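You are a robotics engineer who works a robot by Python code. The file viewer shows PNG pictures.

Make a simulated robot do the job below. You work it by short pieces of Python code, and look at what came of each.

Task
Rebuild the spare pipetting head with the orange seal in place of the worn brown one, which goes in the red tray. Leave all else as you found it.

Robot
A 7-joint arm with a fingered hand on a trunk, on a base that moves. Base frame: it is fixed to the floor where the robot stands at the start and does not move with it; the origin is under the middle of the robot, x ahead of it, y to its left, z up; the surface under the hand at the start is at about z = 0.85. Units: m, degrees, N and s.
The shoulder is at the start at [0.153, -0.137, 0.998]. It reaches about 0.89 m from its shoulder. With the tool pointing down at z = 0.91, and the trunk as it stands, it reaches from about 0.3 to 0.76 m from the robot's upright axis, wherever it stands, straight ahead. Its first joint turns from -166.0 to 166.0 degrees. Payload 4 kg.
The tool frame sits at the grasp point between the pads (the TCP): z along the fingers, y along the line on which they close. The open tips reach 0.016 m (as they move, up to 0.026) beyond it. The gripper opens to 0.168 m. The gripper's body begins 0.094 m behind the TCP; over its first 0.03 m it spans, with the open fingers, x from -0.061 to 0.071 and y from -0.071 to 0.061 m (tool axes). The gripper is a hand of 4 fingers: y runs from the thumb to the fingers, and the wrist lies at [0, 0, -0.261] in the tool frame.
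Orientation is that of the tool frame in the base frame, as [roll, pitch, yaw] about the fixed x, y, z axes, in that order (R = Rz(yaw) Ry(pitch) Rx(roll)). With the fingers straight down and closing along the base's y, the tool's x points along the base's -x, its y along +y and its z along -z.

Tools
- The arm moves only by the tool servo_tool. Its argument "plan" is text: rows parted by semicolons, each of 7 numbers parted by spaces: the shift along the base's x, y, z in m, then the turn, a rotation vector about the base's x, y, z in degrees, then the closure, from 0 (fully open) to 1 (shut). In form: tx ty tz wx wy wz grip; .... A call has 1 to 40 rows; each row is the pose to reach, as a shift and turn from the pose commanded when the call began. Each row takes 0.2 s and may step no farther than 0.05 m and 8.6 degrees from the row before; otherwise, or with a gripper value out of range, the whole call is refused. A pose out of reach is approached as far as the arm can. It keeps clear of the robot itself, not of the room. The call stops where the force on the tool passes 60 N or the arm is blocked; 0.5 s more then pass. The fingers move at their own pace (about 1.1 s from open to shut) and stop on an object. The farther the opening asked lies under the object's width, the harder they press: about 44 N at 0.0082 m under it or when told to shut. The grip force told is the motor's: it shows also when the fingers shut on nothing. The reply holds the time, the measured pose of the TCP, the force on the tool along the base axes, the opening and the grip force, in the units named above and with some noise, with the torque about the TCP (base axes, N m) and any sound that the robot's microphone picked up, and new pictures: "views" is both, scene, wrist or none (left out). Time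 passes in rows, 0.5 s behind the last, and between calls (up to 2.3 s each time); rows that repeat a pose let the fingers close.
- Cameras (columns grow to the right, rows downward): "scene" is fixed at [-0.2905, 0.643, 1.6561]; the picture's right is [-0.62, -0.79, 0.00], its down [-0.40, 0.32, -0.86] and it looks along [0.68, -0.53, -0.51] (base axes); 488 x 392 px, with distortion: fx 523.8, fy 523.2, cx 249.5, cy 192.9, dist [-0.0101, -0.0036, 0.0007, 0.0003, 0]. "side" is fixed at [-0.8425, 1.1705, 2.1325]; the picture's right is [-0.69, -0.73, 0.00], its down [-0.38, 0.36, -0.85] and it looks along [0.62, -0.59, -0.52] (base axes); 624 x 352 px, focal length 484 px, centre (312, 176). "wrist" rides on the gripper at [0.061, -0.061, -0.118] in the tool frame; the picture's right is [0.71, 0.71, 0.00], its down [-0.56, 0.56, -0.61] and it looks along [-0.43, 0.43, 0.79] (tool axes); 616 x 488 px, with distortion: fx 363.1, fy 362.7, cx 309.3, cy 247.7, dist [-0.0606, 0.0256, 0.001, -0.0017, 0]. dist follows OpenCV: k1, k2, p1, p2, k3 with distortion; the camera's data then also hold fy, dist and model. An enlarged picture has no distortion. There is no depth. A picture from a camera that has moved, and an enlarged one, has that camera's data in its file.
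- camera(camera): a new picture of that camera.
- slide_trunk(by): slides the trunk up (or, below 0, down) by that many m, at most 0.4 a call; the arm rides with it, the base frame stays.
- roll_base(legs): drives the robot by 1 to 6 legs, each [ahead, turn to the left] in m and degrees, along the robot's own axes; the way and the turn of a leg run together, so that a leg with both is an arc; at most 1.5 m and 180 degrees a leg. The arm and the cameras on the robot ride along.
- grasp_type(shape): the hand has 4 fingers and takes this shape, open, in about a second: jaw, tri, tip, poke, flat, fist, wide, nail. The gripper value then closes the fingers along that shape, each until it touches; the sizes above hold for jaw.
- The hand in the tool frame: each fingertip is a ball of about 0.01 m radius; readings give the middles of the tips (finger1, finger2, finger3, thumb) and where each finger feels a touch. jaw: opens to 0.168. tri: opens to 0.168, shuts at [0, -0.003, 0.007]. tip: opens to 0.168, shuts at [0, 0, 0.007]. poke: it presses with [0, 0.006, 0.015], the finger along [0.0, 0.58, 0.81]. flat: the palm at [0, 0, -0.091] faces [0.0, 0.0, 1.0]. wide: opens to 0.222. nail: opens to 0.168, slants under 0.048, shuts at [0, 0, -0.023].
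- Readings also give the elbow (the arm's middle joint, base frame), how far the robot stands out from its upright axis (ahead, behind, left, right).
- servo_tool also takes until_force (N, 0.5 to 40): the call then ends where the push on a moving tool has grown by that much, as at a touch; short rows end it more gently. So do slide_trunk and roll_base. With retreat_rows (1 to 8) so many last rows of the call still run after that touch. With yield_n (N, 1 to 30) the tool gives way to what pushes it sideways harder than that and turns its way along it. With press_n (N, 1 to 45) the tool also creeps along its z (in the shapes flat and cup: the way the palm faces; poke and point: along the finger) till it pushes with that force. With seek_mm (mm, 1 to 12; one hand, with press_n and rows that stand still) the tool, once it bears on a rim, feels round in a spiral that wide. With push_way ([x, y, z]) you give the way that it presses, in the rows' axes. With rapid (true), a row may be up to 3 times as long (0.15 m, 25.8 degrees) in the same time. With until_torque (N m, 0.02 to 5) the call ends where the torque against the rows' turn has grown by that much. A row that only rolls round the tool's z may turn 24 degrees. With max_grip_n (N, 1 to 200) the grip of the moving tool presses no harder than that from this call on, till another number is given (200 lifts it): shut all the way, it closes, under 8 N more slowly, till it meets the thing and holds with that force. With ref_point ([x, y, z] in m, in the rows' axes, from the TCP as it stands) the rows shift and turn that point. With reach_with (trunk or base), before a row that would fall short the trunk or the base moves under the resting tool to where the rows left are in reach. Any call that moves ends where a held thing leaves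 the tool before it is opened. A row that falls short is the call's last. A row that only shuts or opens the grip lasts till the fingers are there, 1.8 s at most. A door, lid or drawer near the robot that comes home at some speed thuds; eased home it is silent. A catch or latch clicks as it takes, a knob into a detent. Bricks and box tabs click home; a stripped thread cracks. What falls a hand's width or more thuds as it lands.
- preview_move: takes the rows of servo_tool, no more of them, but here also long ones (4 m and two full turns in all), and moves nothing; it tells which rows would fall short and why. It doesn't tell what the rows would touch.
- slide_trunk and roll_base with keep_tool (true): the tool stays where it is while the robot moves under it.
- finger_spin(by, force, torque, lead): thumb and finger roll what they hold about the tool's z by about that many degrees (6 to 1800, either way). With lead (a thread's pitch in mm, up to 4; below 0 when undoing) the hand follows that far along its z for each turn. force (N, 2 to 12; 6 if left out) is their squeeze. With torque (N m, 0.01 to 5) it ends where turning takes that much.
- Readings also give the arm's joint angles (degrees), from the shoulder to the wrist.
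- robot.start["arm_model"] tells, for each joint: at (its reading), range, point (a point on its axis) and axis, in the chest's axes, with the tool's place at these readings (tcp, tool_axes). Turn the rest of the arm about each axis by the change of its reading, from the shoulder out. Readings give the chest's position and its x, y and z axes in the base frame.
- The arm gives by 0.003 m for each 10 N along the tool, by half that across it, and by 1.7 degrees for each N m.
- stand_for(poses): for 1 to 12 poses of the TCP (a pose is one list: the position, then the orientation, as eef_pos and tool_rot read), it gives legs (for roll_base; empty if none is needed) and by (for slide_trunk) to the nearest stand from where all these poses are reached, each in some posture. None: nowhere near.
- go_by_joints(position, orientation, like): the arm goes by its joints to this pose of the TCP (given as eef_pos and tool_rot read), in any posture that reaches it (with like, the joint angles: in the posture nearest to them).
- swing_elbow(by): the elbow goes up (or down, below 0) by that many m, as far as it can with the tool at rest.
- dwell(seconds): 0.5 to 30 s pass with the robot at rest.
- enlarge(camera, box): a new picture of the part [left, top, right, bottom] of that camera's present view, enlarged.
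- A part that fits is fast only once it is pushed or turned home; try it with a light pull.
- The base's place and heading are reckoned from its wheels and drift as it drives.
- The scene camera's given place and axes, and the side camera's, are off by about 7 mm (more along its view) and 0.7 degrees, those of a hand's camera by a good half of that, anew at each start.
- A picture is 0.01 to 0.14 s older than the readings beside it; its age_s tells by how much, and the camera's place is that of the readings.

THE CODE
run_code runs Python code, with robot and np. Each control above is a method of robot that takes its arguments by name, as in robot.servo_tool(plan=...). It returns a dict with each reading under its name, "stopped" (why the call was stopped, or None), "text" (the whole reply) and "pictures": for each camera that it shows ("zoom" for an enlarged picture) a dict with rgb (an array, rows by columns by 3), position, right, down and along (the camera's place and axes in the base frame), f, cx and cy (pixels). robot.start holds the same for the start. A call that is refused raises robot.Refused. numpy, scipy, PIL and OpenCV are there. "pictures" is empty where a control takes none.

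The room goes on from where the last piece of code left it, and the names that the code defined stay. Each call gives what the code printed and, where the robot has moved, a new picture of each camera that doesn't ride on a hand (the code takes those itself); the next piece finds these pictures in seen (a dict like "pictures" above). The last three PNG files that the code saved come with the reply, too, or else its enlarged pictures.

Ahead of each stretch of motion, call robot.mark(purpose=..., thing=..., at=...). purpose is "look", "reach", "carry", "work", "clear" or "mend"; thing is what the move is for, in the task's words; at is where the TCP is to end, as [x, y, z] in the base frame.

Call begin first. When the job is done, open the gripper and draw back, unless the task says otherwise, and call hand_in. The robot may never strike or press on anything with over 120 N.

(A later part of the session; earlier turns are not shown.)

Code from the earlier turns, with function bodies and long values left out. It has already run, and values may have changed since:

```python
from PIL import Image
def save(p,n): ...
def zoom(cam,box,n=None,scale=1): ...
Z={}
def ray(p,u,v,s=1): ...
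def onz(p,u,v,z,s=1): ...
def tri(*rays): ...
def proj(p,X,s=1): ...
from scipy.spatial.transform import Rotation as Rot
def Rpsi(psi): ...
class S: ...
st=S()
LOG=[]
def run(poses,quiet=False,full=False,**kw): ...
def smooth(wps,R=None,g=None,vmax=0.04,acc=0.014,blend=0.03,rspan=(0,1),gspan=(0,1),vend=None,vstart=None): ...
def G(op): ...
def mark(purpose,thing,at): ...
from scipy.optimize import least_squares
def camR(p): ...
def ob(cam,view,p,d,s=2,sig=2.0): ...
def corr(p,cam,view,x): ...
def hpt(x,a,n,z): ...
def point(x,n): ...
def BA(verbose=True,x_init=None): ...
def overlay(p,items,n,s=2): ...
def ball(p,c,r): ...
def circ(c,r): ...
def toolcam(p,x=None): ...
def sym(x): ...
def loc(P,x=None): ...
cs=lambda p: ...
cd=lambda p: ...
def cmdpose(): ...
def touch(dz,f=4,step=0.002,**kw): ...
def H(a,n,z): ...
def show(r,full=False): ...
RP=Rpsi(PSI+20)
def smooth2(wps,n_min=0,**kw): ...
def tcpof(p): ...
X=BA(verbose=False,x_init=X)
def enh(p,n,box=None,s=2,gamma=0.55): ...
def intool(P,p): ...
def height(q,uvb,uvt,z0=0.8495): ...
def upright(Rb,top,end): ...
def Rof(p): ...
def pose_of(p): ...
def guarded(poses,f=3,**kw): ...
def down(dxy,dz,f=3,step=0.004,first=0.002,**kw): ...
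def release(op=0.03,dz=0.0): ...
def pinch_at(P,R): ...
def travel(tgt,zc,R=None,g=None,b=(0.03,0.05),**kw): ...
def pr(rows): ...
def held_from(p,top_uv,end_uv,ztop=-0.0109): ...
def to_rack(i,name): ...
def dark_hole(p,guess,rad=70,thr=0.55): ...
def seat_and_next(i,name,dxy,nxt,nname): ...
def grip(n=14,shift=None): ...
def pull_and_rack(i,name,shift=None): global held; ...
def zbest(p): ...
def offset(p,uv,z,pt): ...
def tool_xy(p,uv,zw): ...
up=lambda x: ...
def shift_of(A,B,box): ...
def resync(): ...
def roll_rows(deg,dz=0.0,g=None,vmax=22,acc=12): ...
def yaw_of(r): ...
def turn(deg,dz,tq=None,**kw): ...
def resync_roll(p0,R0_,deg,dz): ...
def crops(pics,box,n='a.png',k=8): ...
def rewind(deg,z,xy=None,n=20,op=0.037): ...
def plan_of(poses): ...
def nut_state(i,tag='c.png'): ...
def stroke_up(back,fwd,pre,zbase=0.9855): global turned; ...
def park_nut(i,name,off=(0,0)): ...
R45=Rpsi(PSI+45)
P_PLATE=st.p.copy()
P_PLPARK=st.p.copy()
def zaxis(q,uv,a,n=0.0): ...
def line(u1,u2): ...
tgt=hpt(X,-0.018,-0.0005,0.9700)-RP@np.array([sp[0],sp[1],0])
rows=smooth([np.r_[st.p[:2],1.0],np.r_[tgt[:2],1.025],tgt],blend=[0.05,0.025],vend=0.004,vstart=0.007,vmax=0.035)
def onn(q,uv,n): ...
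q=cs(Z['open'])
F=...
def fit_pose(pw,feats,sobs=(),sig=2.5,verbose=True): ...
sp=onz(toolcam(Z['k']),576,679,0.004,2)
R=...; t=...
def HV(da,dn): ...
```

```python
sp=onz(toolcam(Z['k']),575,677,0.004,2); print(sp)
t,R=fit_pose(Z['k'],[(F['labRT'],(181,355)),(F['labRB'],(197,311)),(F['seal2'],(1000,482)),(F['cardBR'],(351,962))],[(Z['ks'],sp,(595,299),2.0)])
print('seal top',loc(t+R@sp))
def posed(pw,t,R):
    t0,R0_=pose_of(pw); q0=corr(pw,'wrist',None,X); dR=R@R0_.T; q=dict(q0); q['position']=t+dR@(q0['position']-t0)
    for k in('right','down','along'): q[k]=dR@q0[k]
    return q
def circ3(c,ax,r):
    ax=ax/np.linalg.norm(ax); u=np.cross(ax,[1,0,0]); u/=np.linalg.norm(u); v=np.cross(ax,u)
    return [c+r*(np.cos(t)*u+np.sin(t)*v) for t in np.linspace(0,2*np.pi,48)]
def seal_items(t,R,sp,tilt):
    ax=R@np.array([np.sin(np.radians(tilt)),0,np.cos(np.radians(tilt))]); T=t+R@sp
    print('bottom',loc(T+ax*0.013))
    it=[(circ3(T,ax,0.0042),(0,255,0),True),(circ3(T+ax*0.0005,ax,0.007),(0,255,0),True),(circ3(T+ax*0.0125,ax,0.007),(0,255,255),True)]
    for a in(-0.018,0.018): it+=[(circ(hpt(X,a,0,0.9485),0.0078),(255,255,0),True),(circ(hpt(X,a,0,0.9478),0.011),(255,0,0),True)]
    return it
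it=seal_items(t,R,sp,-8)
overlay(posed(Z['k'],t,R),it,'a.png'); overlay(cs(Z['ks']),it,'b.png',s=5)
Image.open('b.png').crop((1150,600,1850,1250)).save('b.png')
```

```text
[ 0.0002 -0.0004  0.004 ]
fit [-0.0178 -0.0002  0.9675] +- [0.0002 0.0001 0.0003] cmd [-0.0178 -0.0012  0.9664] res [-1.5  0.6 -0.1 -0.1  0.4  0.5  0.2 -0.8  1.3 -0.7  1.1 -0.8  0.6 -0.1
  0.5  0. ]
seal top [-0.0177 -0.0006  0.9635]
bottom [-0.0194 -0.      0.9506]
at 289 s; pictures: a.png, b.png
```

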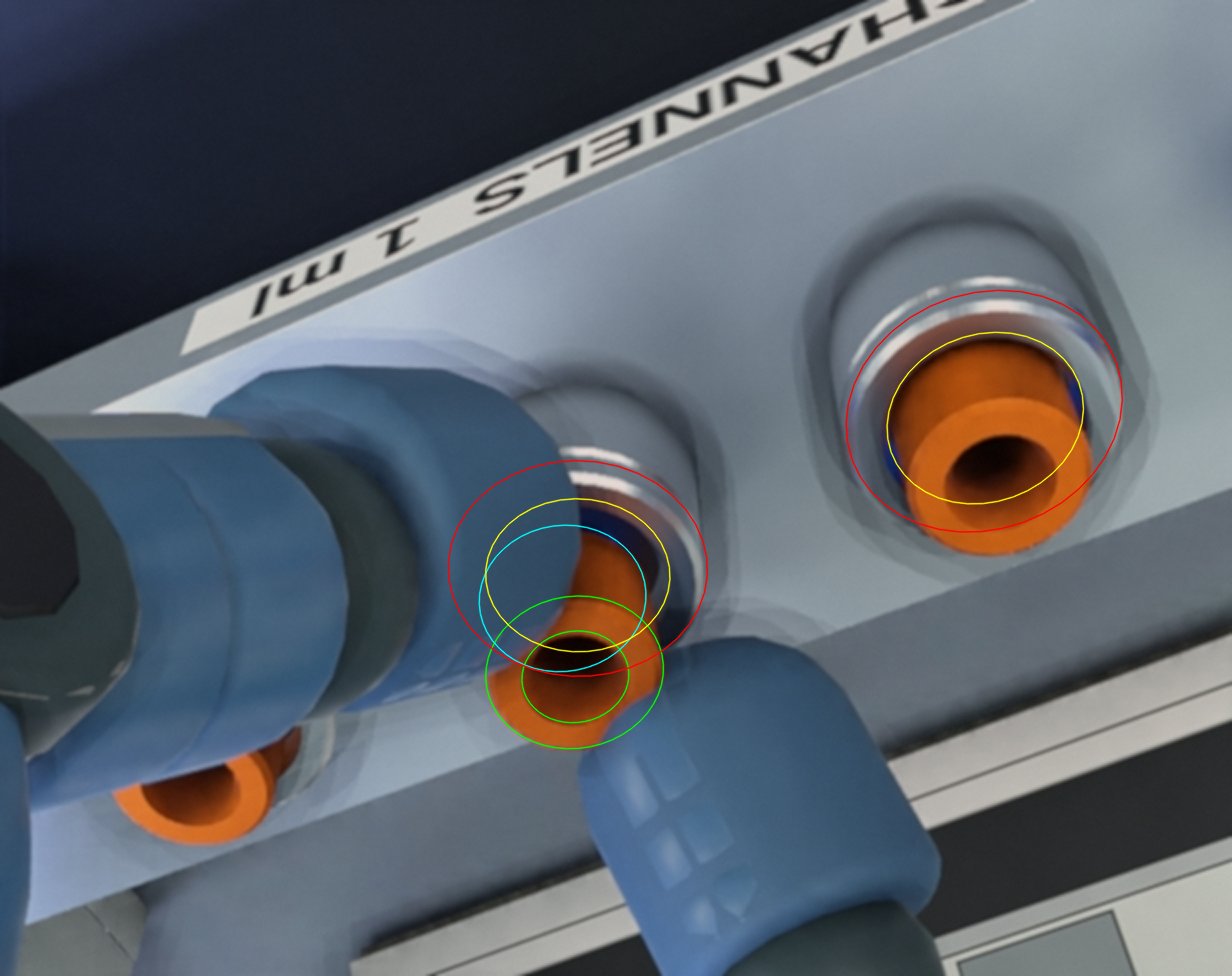

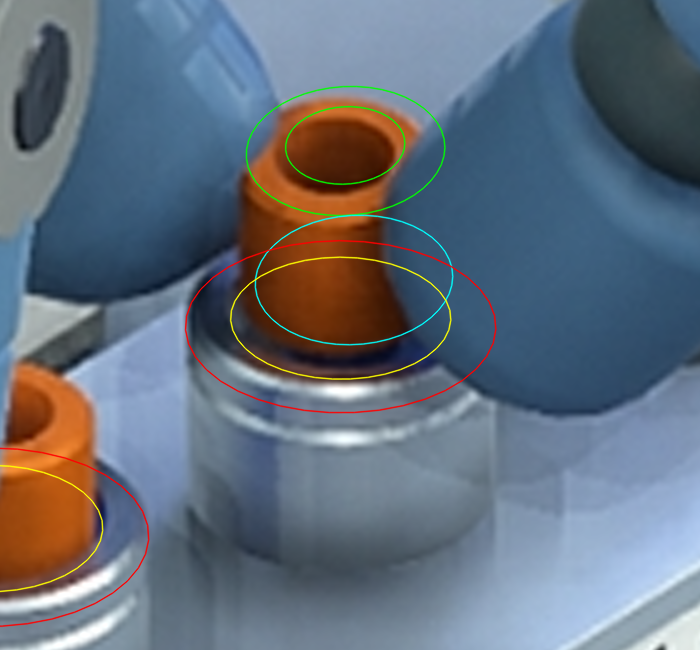

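```python
dw=st.R@np.array([0.0016,-0.0006,0])
p0=st.p.copy()
rows=[(p0+[0,0,0.001]+0.3*dw,st.R,1.0),(p0+[0,0,0.001]+dw,st.R,1.0),(p0+[0,0,0.0005]+dw,st.R,1.0)]+[(p0+dw-[0,0,z],st.R,1.0) for z in (0.0005,0.0015,0.0025,0.0035,0.0045,0.0055)]
r=guarded(rows,f=2.5)
Z['k']=zoom('wrist',[200,120,420,300],'a.png',2); print(loc(pose_of(Z['k'])[0]),loc(st.p))
Z['ks']=zoom('scene',[205,190,275,246],'c.png',2)
```

```text
cmd [ 0.5607 -0.0048  0.9634] | clock=291.0 eef_pos=[0.5605, -0.0046, 0.964] tool_rot=[-180.0, -0.1, 120.1] contact_force=[0.7, -0.8, 0.9] ft_torque=[0.0, 0.04, 0.01] opening=0.0119 grasp_force=7.4 fingertips=[[0.0965, -0.0002, 0.0046], [0.0003, 0.0133, 0.0058], [-0.0969, 0.0004, 0.0047], [-0.0004, -0.0136, 0.0058]] touch=[None, [0.0004, 0.0079, 0.0068], None, [-0.0012, -0.0074, 0.0071]]
    stopped in row 9: the force on the tool changed by as much as was asked; the commanded pose now lies on the row's line, as far along as the tool got
[-0.0159 -0.0006  0.9641] [-0.0166 -0.0023  0.9634]
at 291 s; pictures: scene, side, a.png, c.png
```

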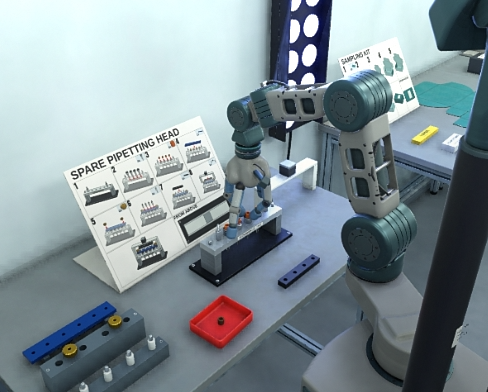

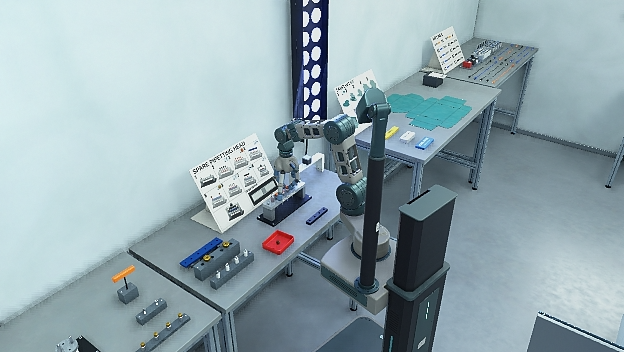

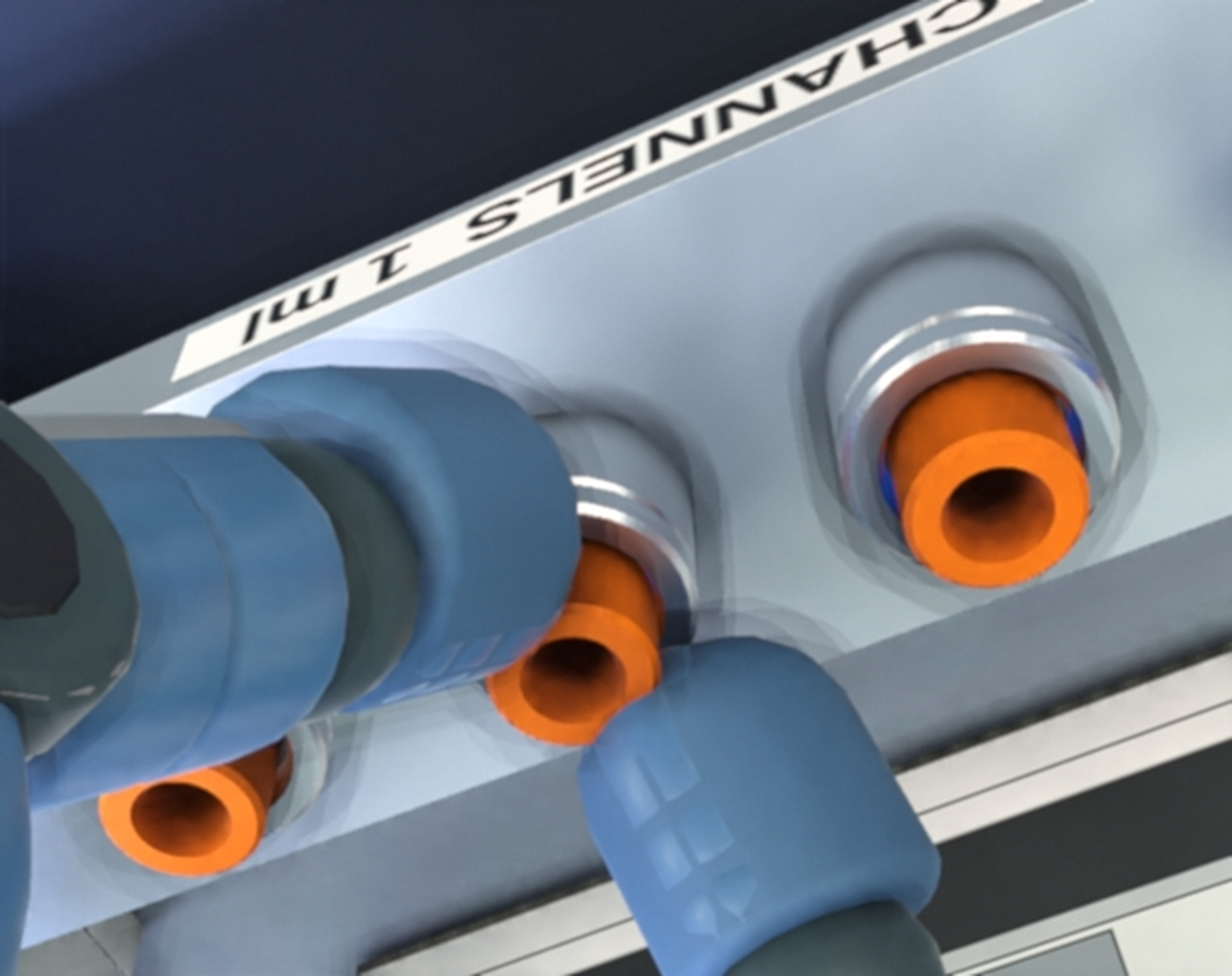

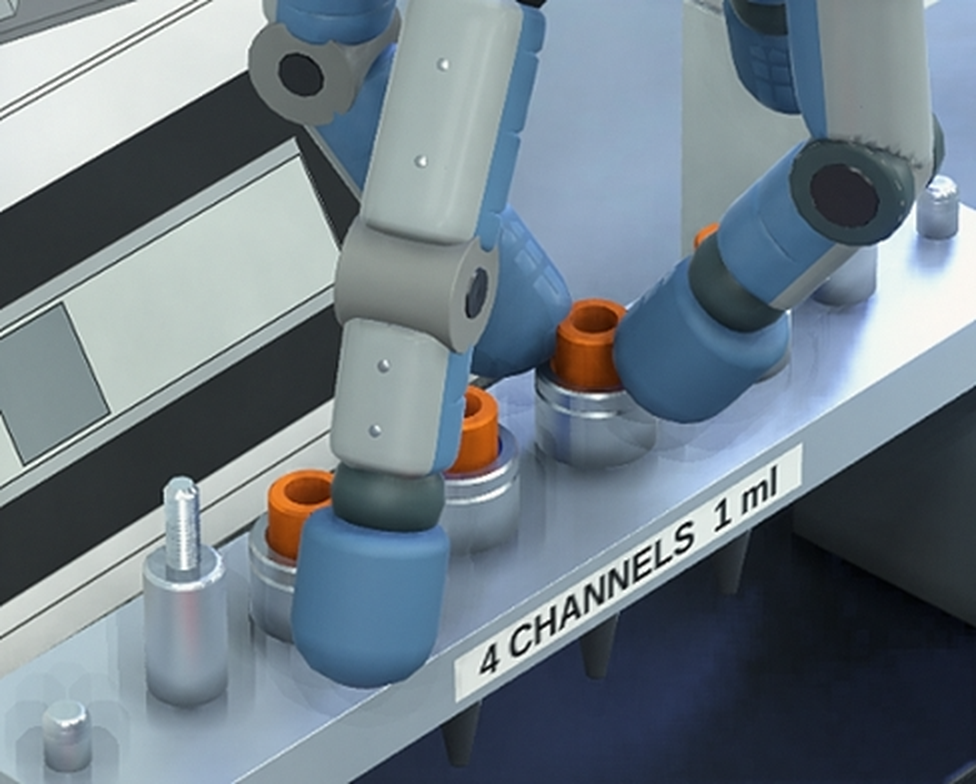

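```python
mark('clear','orange seal',st.p+[0,0,0.05])
release(0.028)
r=run(smooth([st.p+[0,0,0.052]],vmax=0.02,acc=0.008))
Z['k']=zoom('wrist',[180,110,440,316],'a.png',2)
Z['open2']=zoom('scene',[205,190,275,246],'c.png',2)
```

```text
cmd [ 0.5607 -0.0048  0.9634] | clock=292.3 eef_pos=[0.5606, -0.0046, 0.9635] tool_rot=[-180.0, -0.1, 120.2] contact_force=[-0.9, 0.5, -0.3] ft_torque=[0.01, -0.01, -0.02] opening=0.0304 grasp_force=0.1 fingertips=[[0.1219, 0.0003, -0.0113], [-0.0006, 0.024, 0.0056], [-0.1238, -0.0003, -0.0111], [0.0002, -0.0236, 0.0057]]
    mean force: [0.08, -0.08, 0.74]
cmd [ 0.5607 -0.0048  1.0154] | clock=293.8 eef_pos=[0.5606, -0.0046, 1.0171] tool_rot=[-180.0, -0.1, 120.1] contact_force=[-0.3, -0.3, -1.2] ft_torque=[-0.02, 0.03, 0.0] opening=0.0304 grasp_force=0.0 fingertips=[[0.1239, 0.0007, -0.0131], [-0.0006, 0.024, 0.0056], [-0.1231, -0.0001, -0.0125], [0.0002, -0.0236, 0.0057]]
at 294 s; pictures: scene, side, a.png, c.png
```

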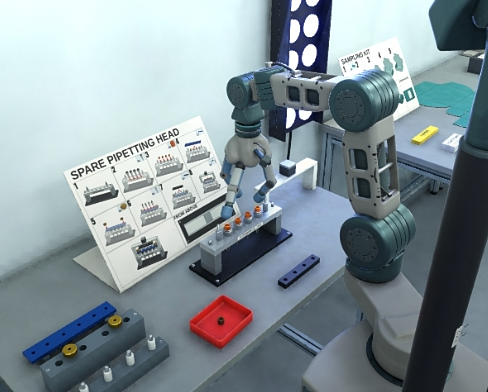

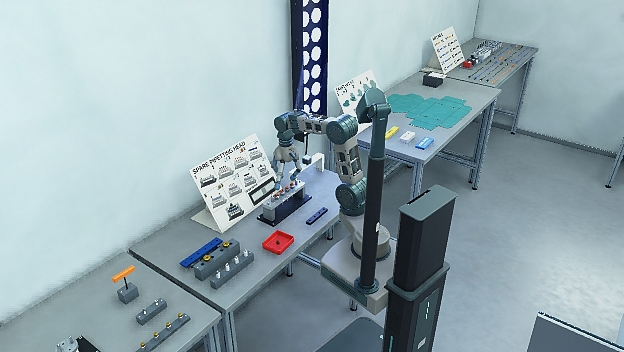

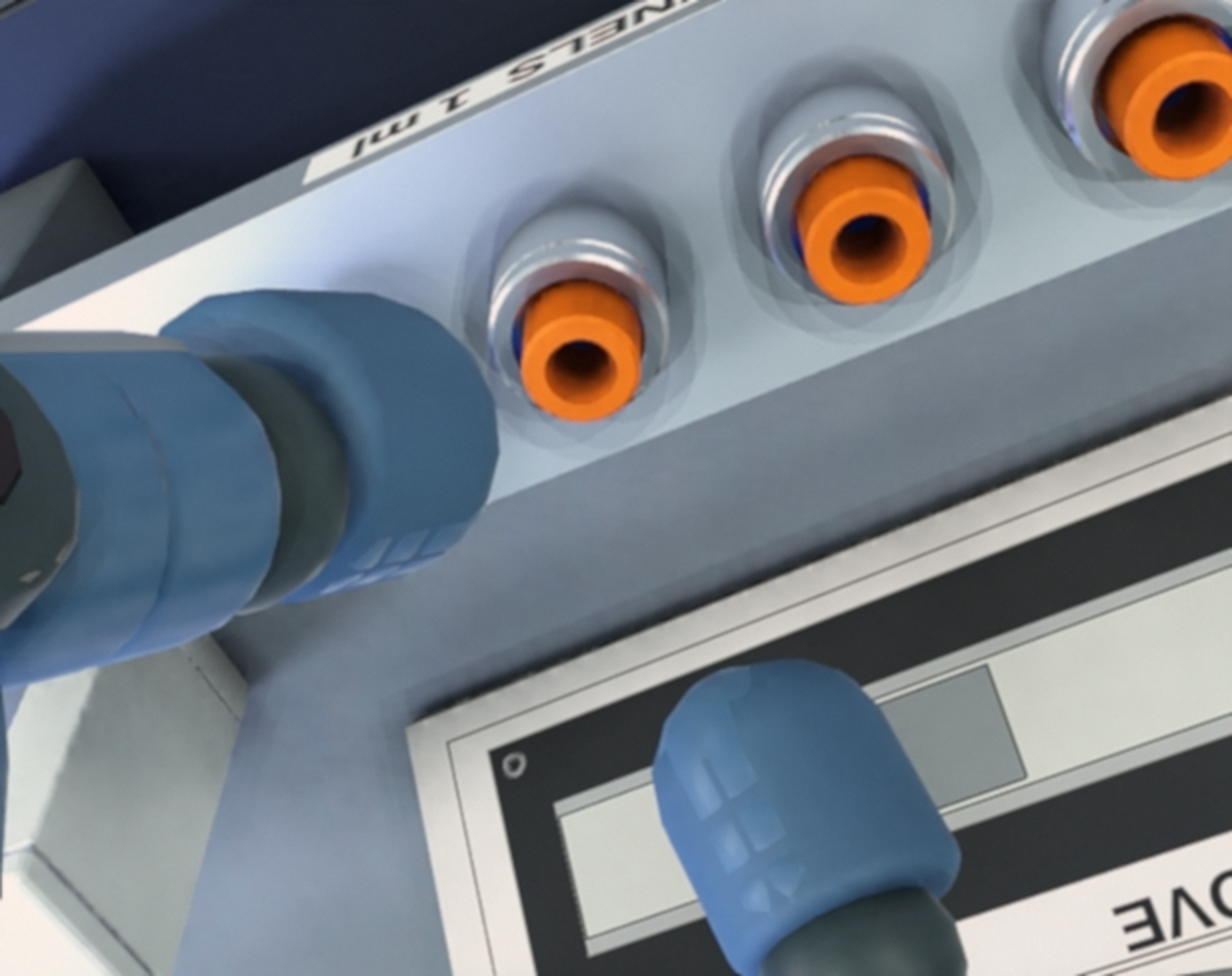

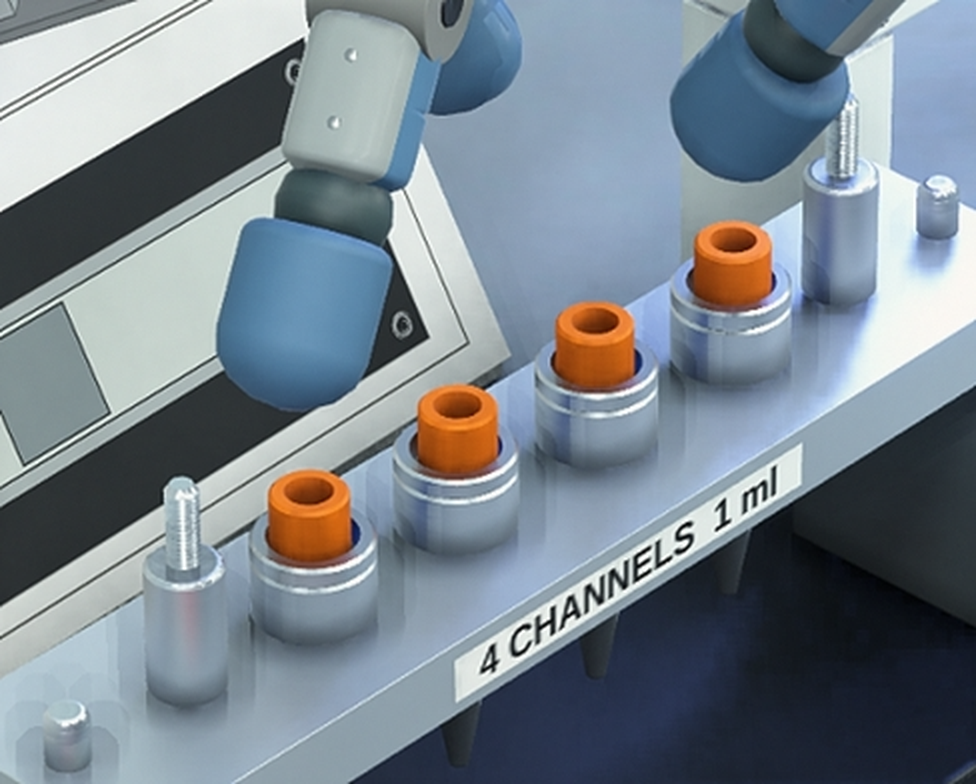

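```python
mark('reach','blue plate',P_PLPARK)
r=robot.grasp_type(shape='jaw'); st.g=0; show(r)
tgt=P_PLPARK+[0.0003,0,0.0002]
rows=smooth([hpt(X,0.06,0.005,1.035),np.r_[tgt[:2],1.0],tgt],R=R45,g=G(0.068),blend=[0.04,0.05],rspan=(0.02,0.6),gspan=(0,0.1),vend=0.005); pr(rows)
r=run(rows); print(r['joint angles'])
Z['k']=zoom('wrist',[150,110,470,365],'a.png',2); print(loc(pose_of(Z['k'])[0]),loc(st.p))
zoom('scene',[10,270,160,390],'b.png',2);
```

```text
cmd [ 0.5607 -0.0048  1.0154] | clock=294.7 eef_pos=[0.5608, -0.0046, 1.0167] tool_rot=[-180.0, -0.1, 120.1] contact_force=[-0.6, 0.1, -0.1] ft_torque=[0.01, 0.0, 0.02] opening=0.1681 grasp_force=0.1 fingertips=[[0.0938, 0.0003, 0.0055], [0.0002, 0.0931, 0.0077], [-0.0954, 0.0003, 0.0064], [0.0001, -0.0934, 0.007]]
(-0.009 -0.002 1.017) (0.012 0.000 1.023) (0.046 0.004 1.030) (0.085 0.009 1.032) (0.125 0.014 1.029) (0.164 0.020 1.026) (0.203 0.025 1.022) (0.242 0.031 1.019) (0.281 0.036 1.015) (0.321 0.042 1.012) (0.360 0.047 1.008) (0.399 0.053 1.005) (0.433 0.057 0.992) (0.449 0.060 0.965) (0.450 0.060 0.937) (0.450 0.060 0.914) (0.450 0.060 0.896) (0.450 0.060 0.884) (0.450 0.060 0.876) (0.450 0.060 0.873)
cmd [0.5403 0.4654 0.8727] | clock=299.1 eef_pos=[0.5384, 0.4663, 0.8719] tool_rot=[179.9, -0.2, 144.9] contact_force=[0.1, 0.3, -0.5] ft_torque=[-0.02, 0.0, 0.04] opening=0.0668 grasp_force=0.1 fingertips=[[0.0438, 0.0003, 0.0064], [-0.0005, 0.0435, 0.0062], [-0.0435, -0.0002, 0.0069], [0.0002, -0.0428, 0.0057]]
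[-23.6, -26.8, 54.1, 55.5, -0.7, 70.3, -3.9]
[0.4491 0.0596 0.8715] [0.4499 0.0598 0.8727]
at 299 s; pictures: scene, side, a.png, b.png
```

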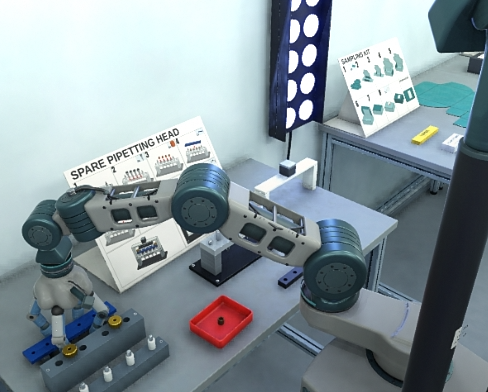

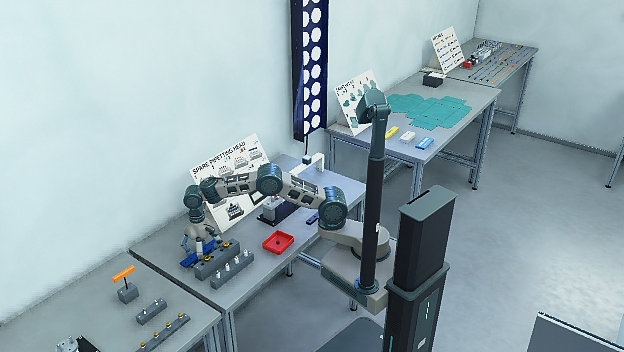

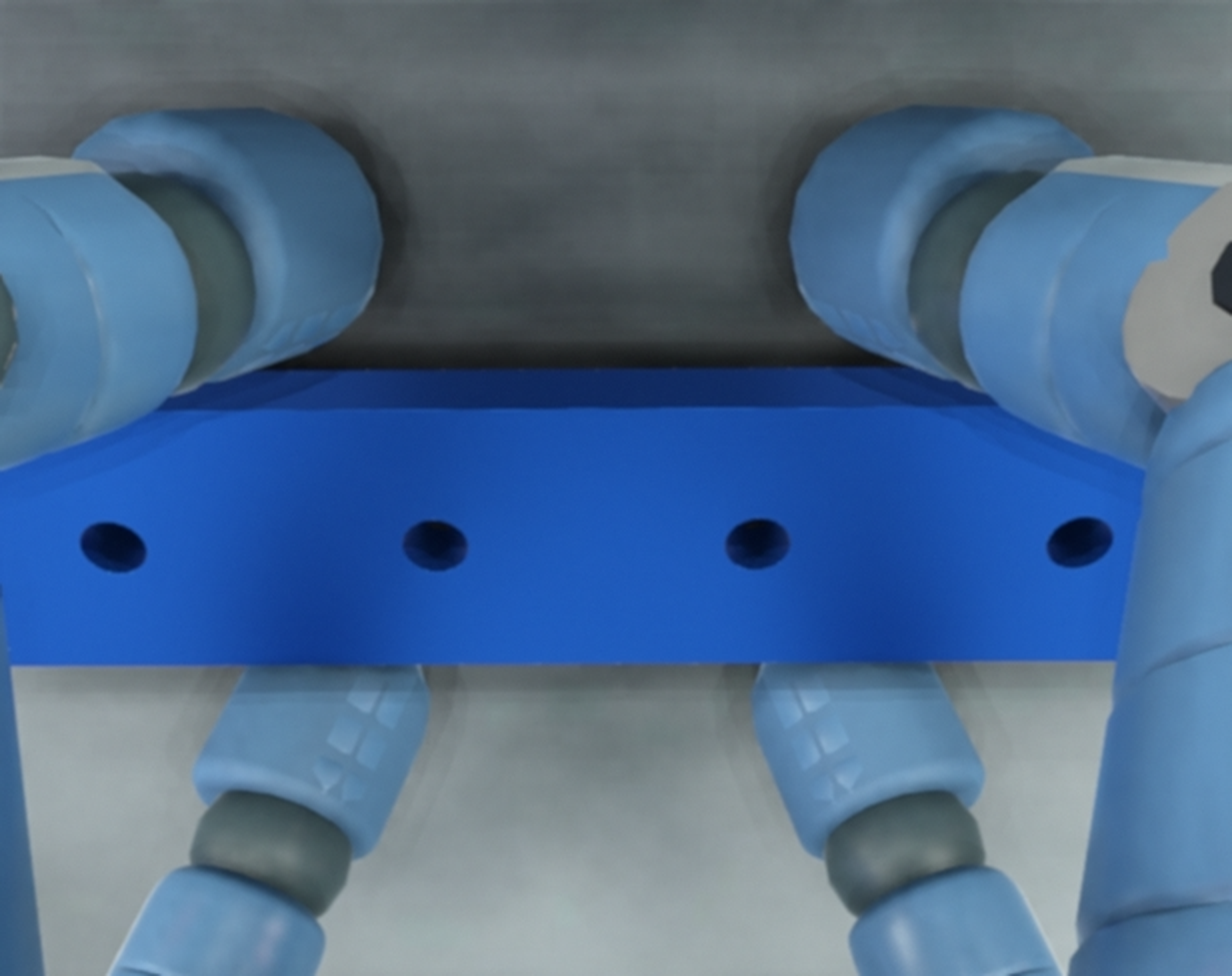

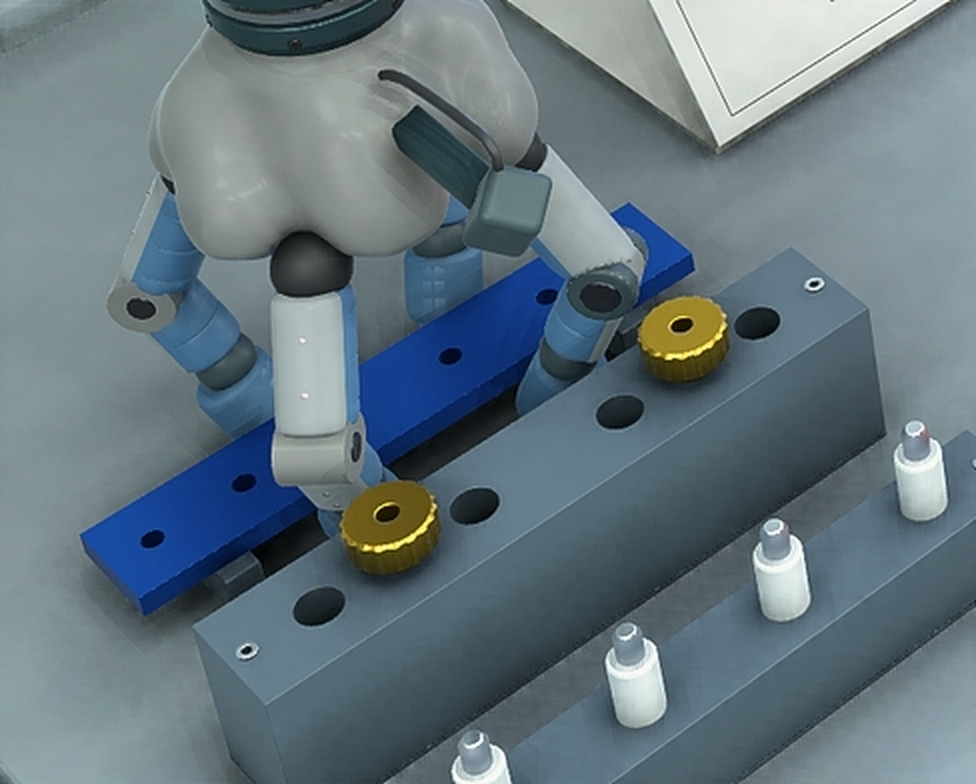

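```python
p=st.p+np.r_[HV(0.0003,0.0015),0.0004]
r=run([(p,st.R,st.g),(p,st.R,1.0)],max_grip_n=15)
if r['grasp_force']<9: r=run([(p,st.R,1.0)])
Z['pg']=zoom('wrist',[150,110,470,365],'b.png',2)
tgt=P_PLATE+[0,0,0.020]
mark('carry','blue plate',P_PLATE)
rows=smooth([np.r_[st.p[:2],1.01],np.r_[tgt[:2],1.04],tgt],blend=[0.05,0.025],vend=0.004,vstart=0.007,vmax=0.036); pr(rows)
r=run(rows)
Z['k']=zoom('wrist',[150,110,470,365],'a.png',2); print(loc(pose_of(Z['k'])[0]),loc(st.p))
Z['ks']=zoom('scene',[195,175,290,255],'c.png',2)
```

```text
cmd [0.5417 0.466  0.873 ] | clock=300.8 eef_pos=[0.5396, 0.466, 0.8723] tool_rot=[179.9, -0.2, 144.9] contact_force=[-0.4, -0.3, 0.0] ft_torque=[0.01, 0.01, 0.01] opening=0.0532 grasp_force=15.3 fingertips=[[0.0347, -0.0005, 0.0061], [0.0005, 0.0353, 0.0058], [-0.0361, 0.0001, 0.0065], [-0.0006, -0.0348, 0.0065]] touch=[[0.0297, 0.0048, 0.0055], [0.0046, 0.0296, 0.006], [-0.0318, -0.0048, 0.006], [-0.0048, -0.0293, 0.0058]]
(0.450 0.061 0.877) (0.450 0.061 0.888) (0.450 0.061 0.906) (0.450 0.061 0.931) (0.450 0.061 0.963) (0.439 0.060 0.997) (0.408 0.055 1.012) (0.373 0.051 1.015) (0.337 0.046 1.018) (0.302 0.041 1.020) (0.266 0.036 1.022) (0.231 0.031 1.025) (0.195 0.026 1.027) (0.160 0.021 1.029) (0.124 0.016 1.032) (0.091 0.012 1.034) (0.061 0.008 1.036) (0.035 0.004 1.038) (0.013 0.001 1.037) (0.001 -0.001 1.024) (0.000 -0.001 1.009) (0.000 -0.001 0.999) (0.000 -0.001 0.992) (0.000 -0.001 0.990)
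cmd [0.5592 0.0121 0.99  ] | clock=305.8 eef_pos=[0.5583, 0.0113, 0.9903] tool_rot=[-179.7, -0.1, 145.1] contact_force=[-0.2, 0.4, -0.5] ft_torque=[-0.01, -0.02, -0.03] opening=0.053 grasp_force=15.7 fingertips=[[0.0339, 0.0, 0.0069], [0.0005, 0.0353, 0.0058], [-0.0354, 0.0004, 0.0057], [-0.0006, -0.0348, 0.0065]] touch=[[0.0308, 0.0049, 0.006], [0.0043, 0.0293, 0.0055], [-0.0311, -0.0048, 0.006], [-0.0049, -0.0289, 0.006]]
[ 0.0008 -0.0008  0.9908] [ 0.0003 -0.0008  0.99  ]
at 306 s; pictures: scene, side, b.png, a.png, c.png
```

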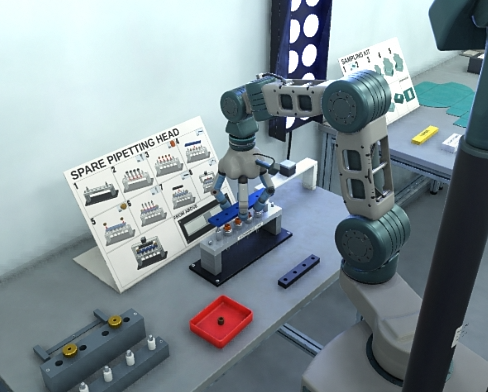

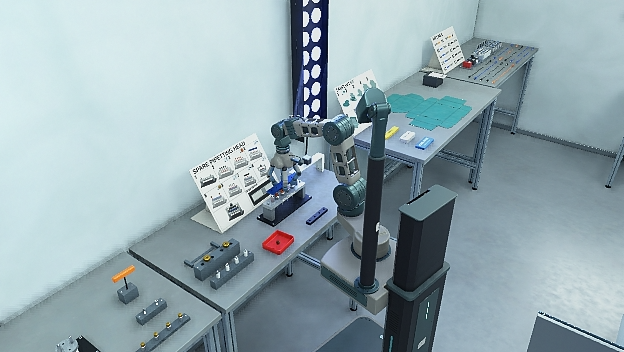

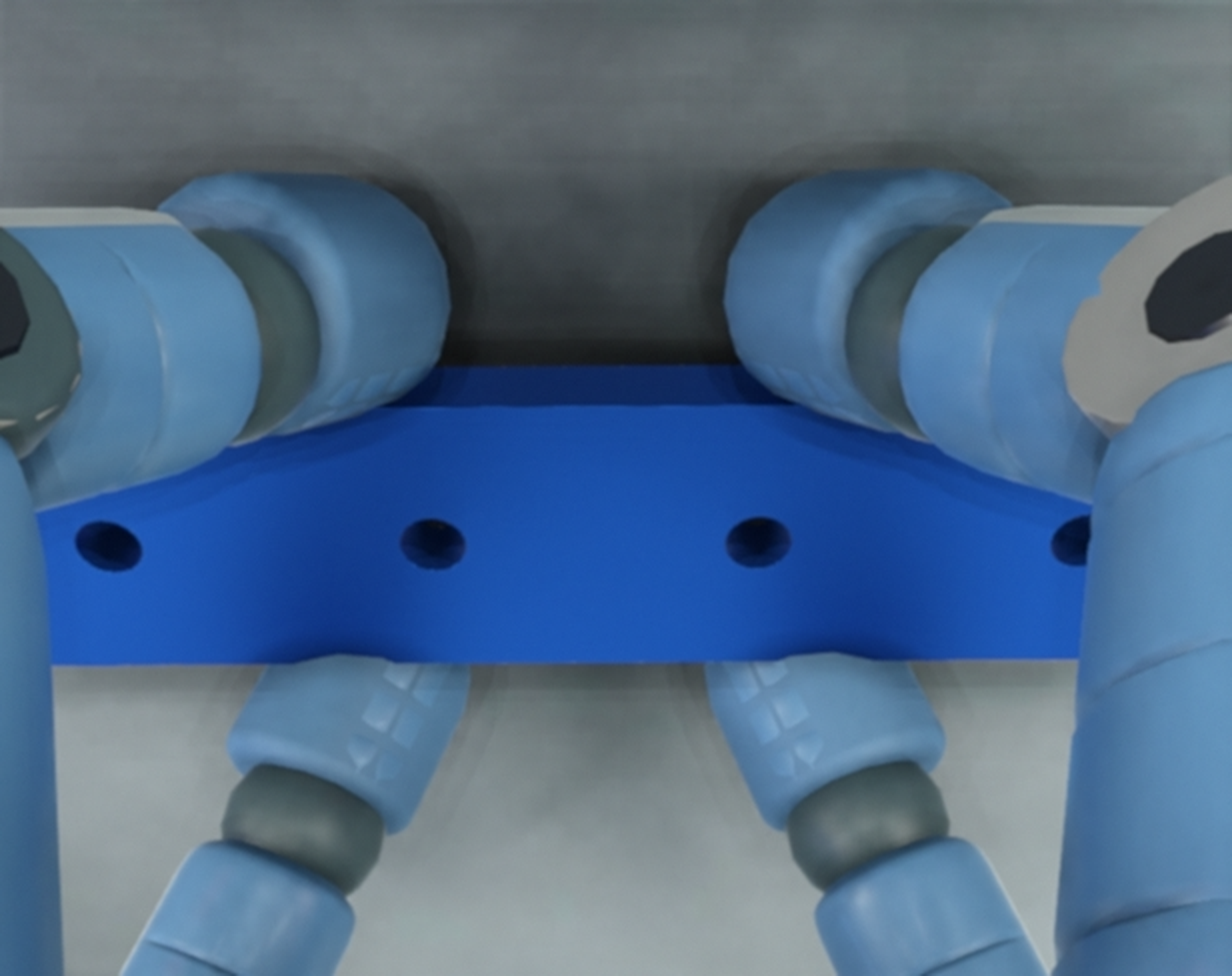

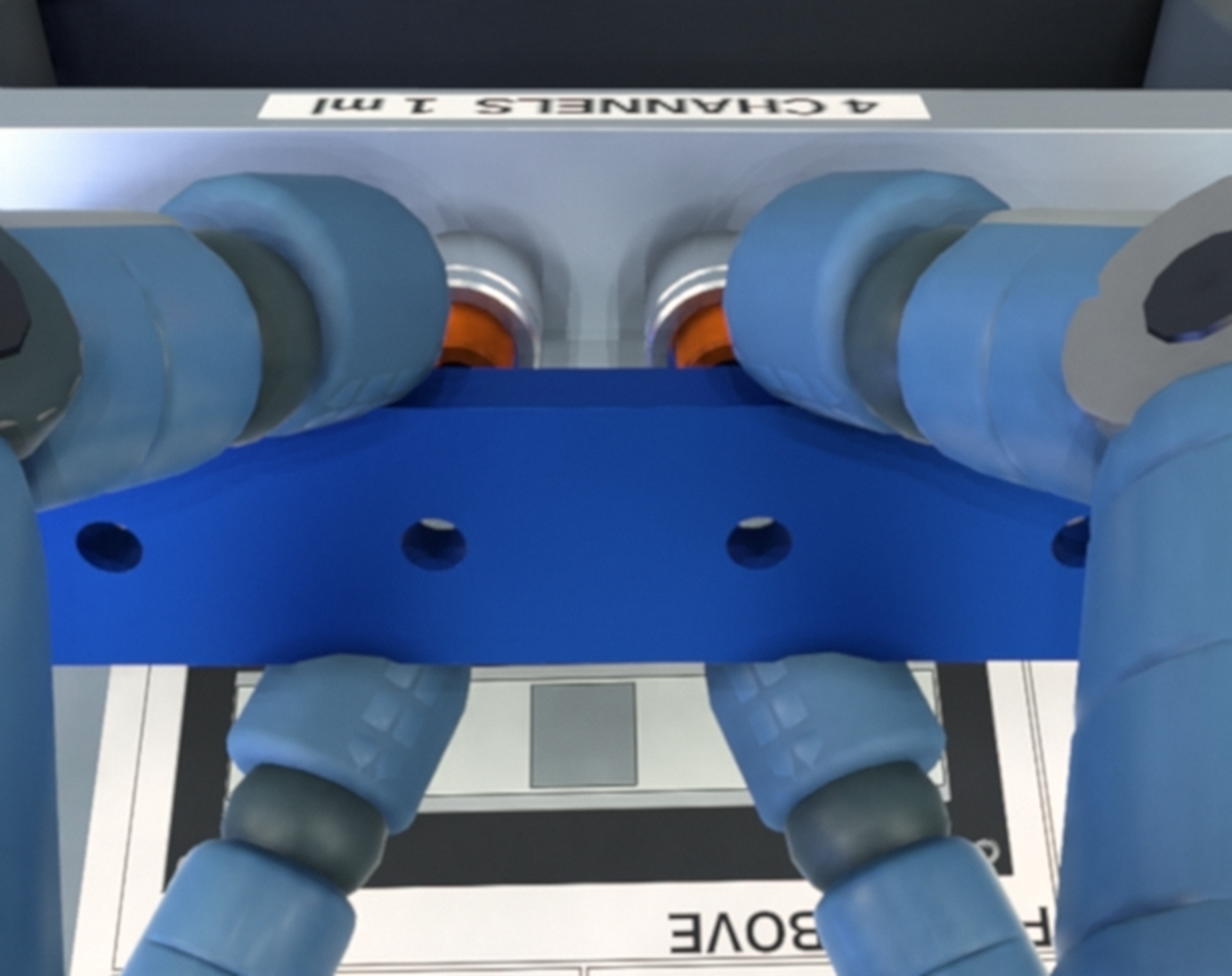

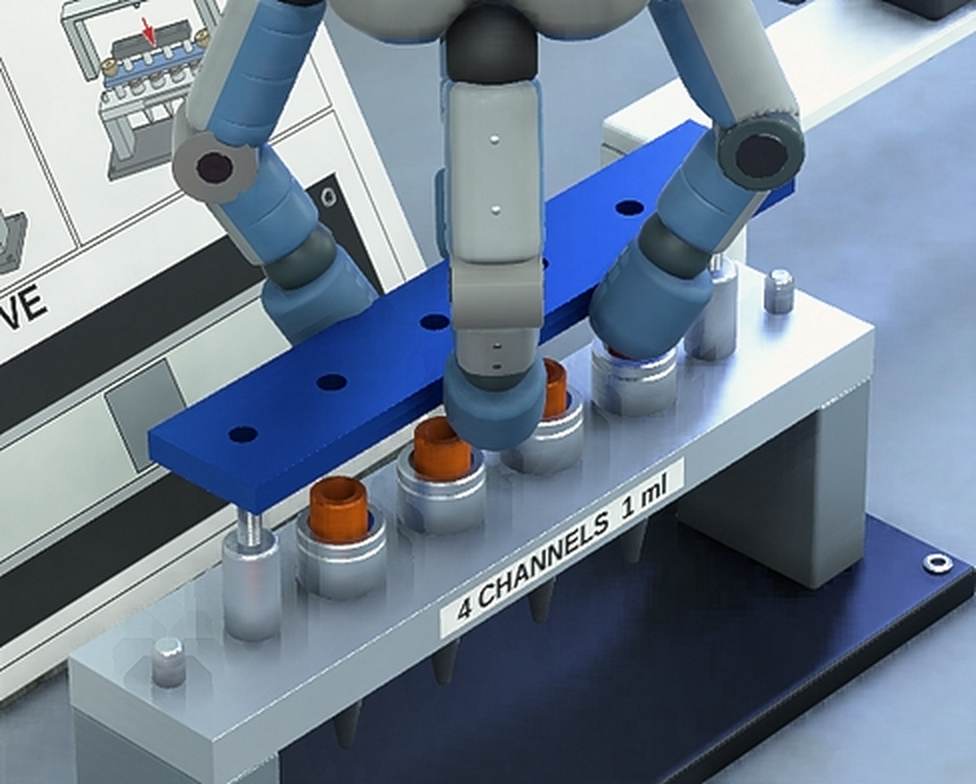

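```python
t,R=fit_pose(Z['k'],[(F['labRT'],(258,119)),(F['labRB'],(269,94)),(F['labLT'],(931,120)),(F['labLB'],(920,95))])
qw=posed(Z['k'],t,R); qs=cs(Z['ks'])
def fit_body(obs,z0,prior=None):
    def P(v,l):
        return hpt(X,v[0],v[1],v[2])+Rot.from_euler('z',X['head'][2],degrees=True).apply(Rot.from_rotvec(v[3:],degrees=True).apply([l[1],l[0],l[2]]))
    def res(v):
        return np.r_[np.concatenate([(proj(q,P(v,l),2)[0]-uv)/sg for q,l,uv,sg in obs]),v[3:5]/1.0]
    s=least_squares(res,[0,0,z0,0,0,0],x_scale=np.r_[[1e-3]*3,[0.1]*3])
    print('a n z',s.x[:3],'rot(about n,a,z)',s.x[3:],'sd',np.sqrt(np.diag(np.linalg.inv(s.jac.T@s.jac))),'res',np.round(s.fun,1)); return s.x
def hole(p,uv,rad=22): 
    c,ax=dark_hole(p,uv,rad=rad*2,thr=0.5); return c
obs=[(qw,(a,0,0),uv,1.5) for a,uv in[(-0.054,(109.5,547)),(-0.018,(434,544)),(0.018,(758.5,542))]]
so=[(0.0841,(243,434)),(0.054,(332,382)),(0.018,(435,322)),(-0.054,(629,207))]
so=[(a,hole(Z['ks'],uv)) for a,uv in so]; print(so)
obs+=[(qs,(a,0,0),uv,0.8) for a,uv in so]
v=fit_body(obs,0.989)
# the same holes when the plate was seated
print([loc(onz(cs(Z['p0']),*hole(Z['p0'],uv),0.9668,2)) for uv in[(340,461),(635,286)]])
```

```text
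fit [-0.0006 -0.0002  0.9904] +- [0.0002 0.0002 0.0004] cmd [ 0.0003 -0.0008  0.99  ] res [-0.8 -0.3  1.   0.5  0.7  0.2 -1.7  0.5  1.9 -1.1  0.1 -0.2 -0.3 -0. ]
[(0.0841, (242.73200225830078, 434.0079574584961)), (0.054, (331.4145851135254, 382.19966888427734)), (0.018, (434.6919288635254, 321.7176856994629)), (-0.054, (654.5930404663086, 236.7975845336914))]
a n z [-0.0001  0.0008  0.988 ] rot(about n,a,z) [ 1.0093 -0.0095 -1.0676] sd [0.0001 0.0002 0.0002 0.1284 1.     0.1243] res [ -0.6 -16.6  -2.1  -8.7  -3.1  -1.4  -3.5  -4.3  -0.2  -0.5   2.6   4.7
 -22.4 -22.6   1.   -0. ]
[array([ 0.0538, -0.0001,  0.9668]), array([-0.0544,  0.0004,  0.9668])]
at 306 s; pictures: none, as the robot has not moved
```

```python
obs[-1]=(qs,(-0.054,0,0),hole(Z['ks'],(629,207),rad=18),0.8); print(obs[-1][2])
v=fit_body(obs,0.989)
```

```text
(649.4025535583496, 245.07395935058594)
a n z [-0.0003  0.0017  0.9868] rot(about n,a,z) [ 1.9699 -0.0084 -0.5127] sd [0.0001 0.0002 0.0002 0.1259 1.     0.1235] res [  3.5 -17.7  -2.1  -9.3  -5.4  -1.6  -2.6  -5.8  -0.5  -0.3   1.    6.9
 -20.3 -26.8   2.   -0. ]
at 306 s; pictures: none, as the robot has not moved
```

```python
def hole(p,uv,rad=12):
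    g=p['rgb'].astype(np.float32).sum(2); u,v=int(round(uv[0]/2)),int(round(uv[1]/2)); ry=int(rad*0.7)
    w=g[v-ry:v+ry+1,u-rad:u+rad+1]; bg=np.percentile(w,75); lo=w.min(); m=np.clip((bg-w)/(bg-lo)*2-0.5,0,1)
    yy,xx=np.mgrid[-ry:ry+1,-rad:rad+1]; return ((u+(m*xx).sum()/m.sum())*2+0.5,(v+(m*yy).sum()/m.sum())*2+0.5)
c=hole(Z['ks'],(629,207),10); print(c)
obs[-1]=(qs,(-0.054,0,0),c if np.hypot(c[0]-629,c[1]-207)<2 else (629,207),0.8)
v=fit_body(obs,0.989)
```

```text
(np.float64(629.7979487331866), np.float64(207.89740420665677))
a n z [0.0004 0.0012 0.9895] rot(about n,a,z) [-0.0699 -0.0001  0.2231] sd [0.0001 0.0002 0.0002 0.1283 1.     0.1231] res [ 0.  -0.1  0.2  1.5  0.6  2.5  0.2  0.5  1.   0.4  0.9  1.1  1.3  1.3
 -0.1 -0. ]
at 306 s; pictures: none, as the robot has not moved
```

```python
p=st.p+np.r_[HV(-0.0005,-0.0012),0]; Rn=Rot.from_euler('z',-0.2,degrees=True).as_matrix()@st.R
zs=[0.001,0.003,0.005,0.007,0.009,0.012,0.015,0.018,0.021,0.023,0.025]
r=guarded([(p-[0,0,z],Rn,1.0) for z in zs],f=4)
Z['k']=zoom('wrist',[150,110,470,365],'a.png',2); print(loc(pose_of(Z['k'])[0]),loc(st.p))
Z['ks']=zoom('scene',[195,175,290,255],'c.png',2)
```

```text
cmd [0.5581 0.0114 0.965 ] | clock=308.2 eef_pos=[0.5585, 0.0127, 0.9671] tool_rot=[-179.8, -0.2, 144.9] contact_force=[-0.2, 0.7, 2.1] ft_torque=[-0.02, -0.01, 0.01] opening=0.0526 grasp_force=15.1 fingertips=[[0.0339, 0.0, 0.0069], [0.0005, 0.0353, 0.0058], [-0.0354, 0.0004, 0.0057], [-0.0006, -0.0348, 0.0065]] touch=[[0.03, 0.005, 0.0059], [0.0036, 0.0305, 0.0059], [-0.0304, -0.004, 0.0056], [-0.0048, -0.0288, 0.0058]]
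[-0.0013 -0.0004  0.9676] [-0.0002 -0.002   0.965 ]
at 308 s; pictures: scene, side, a.png, c.png
```

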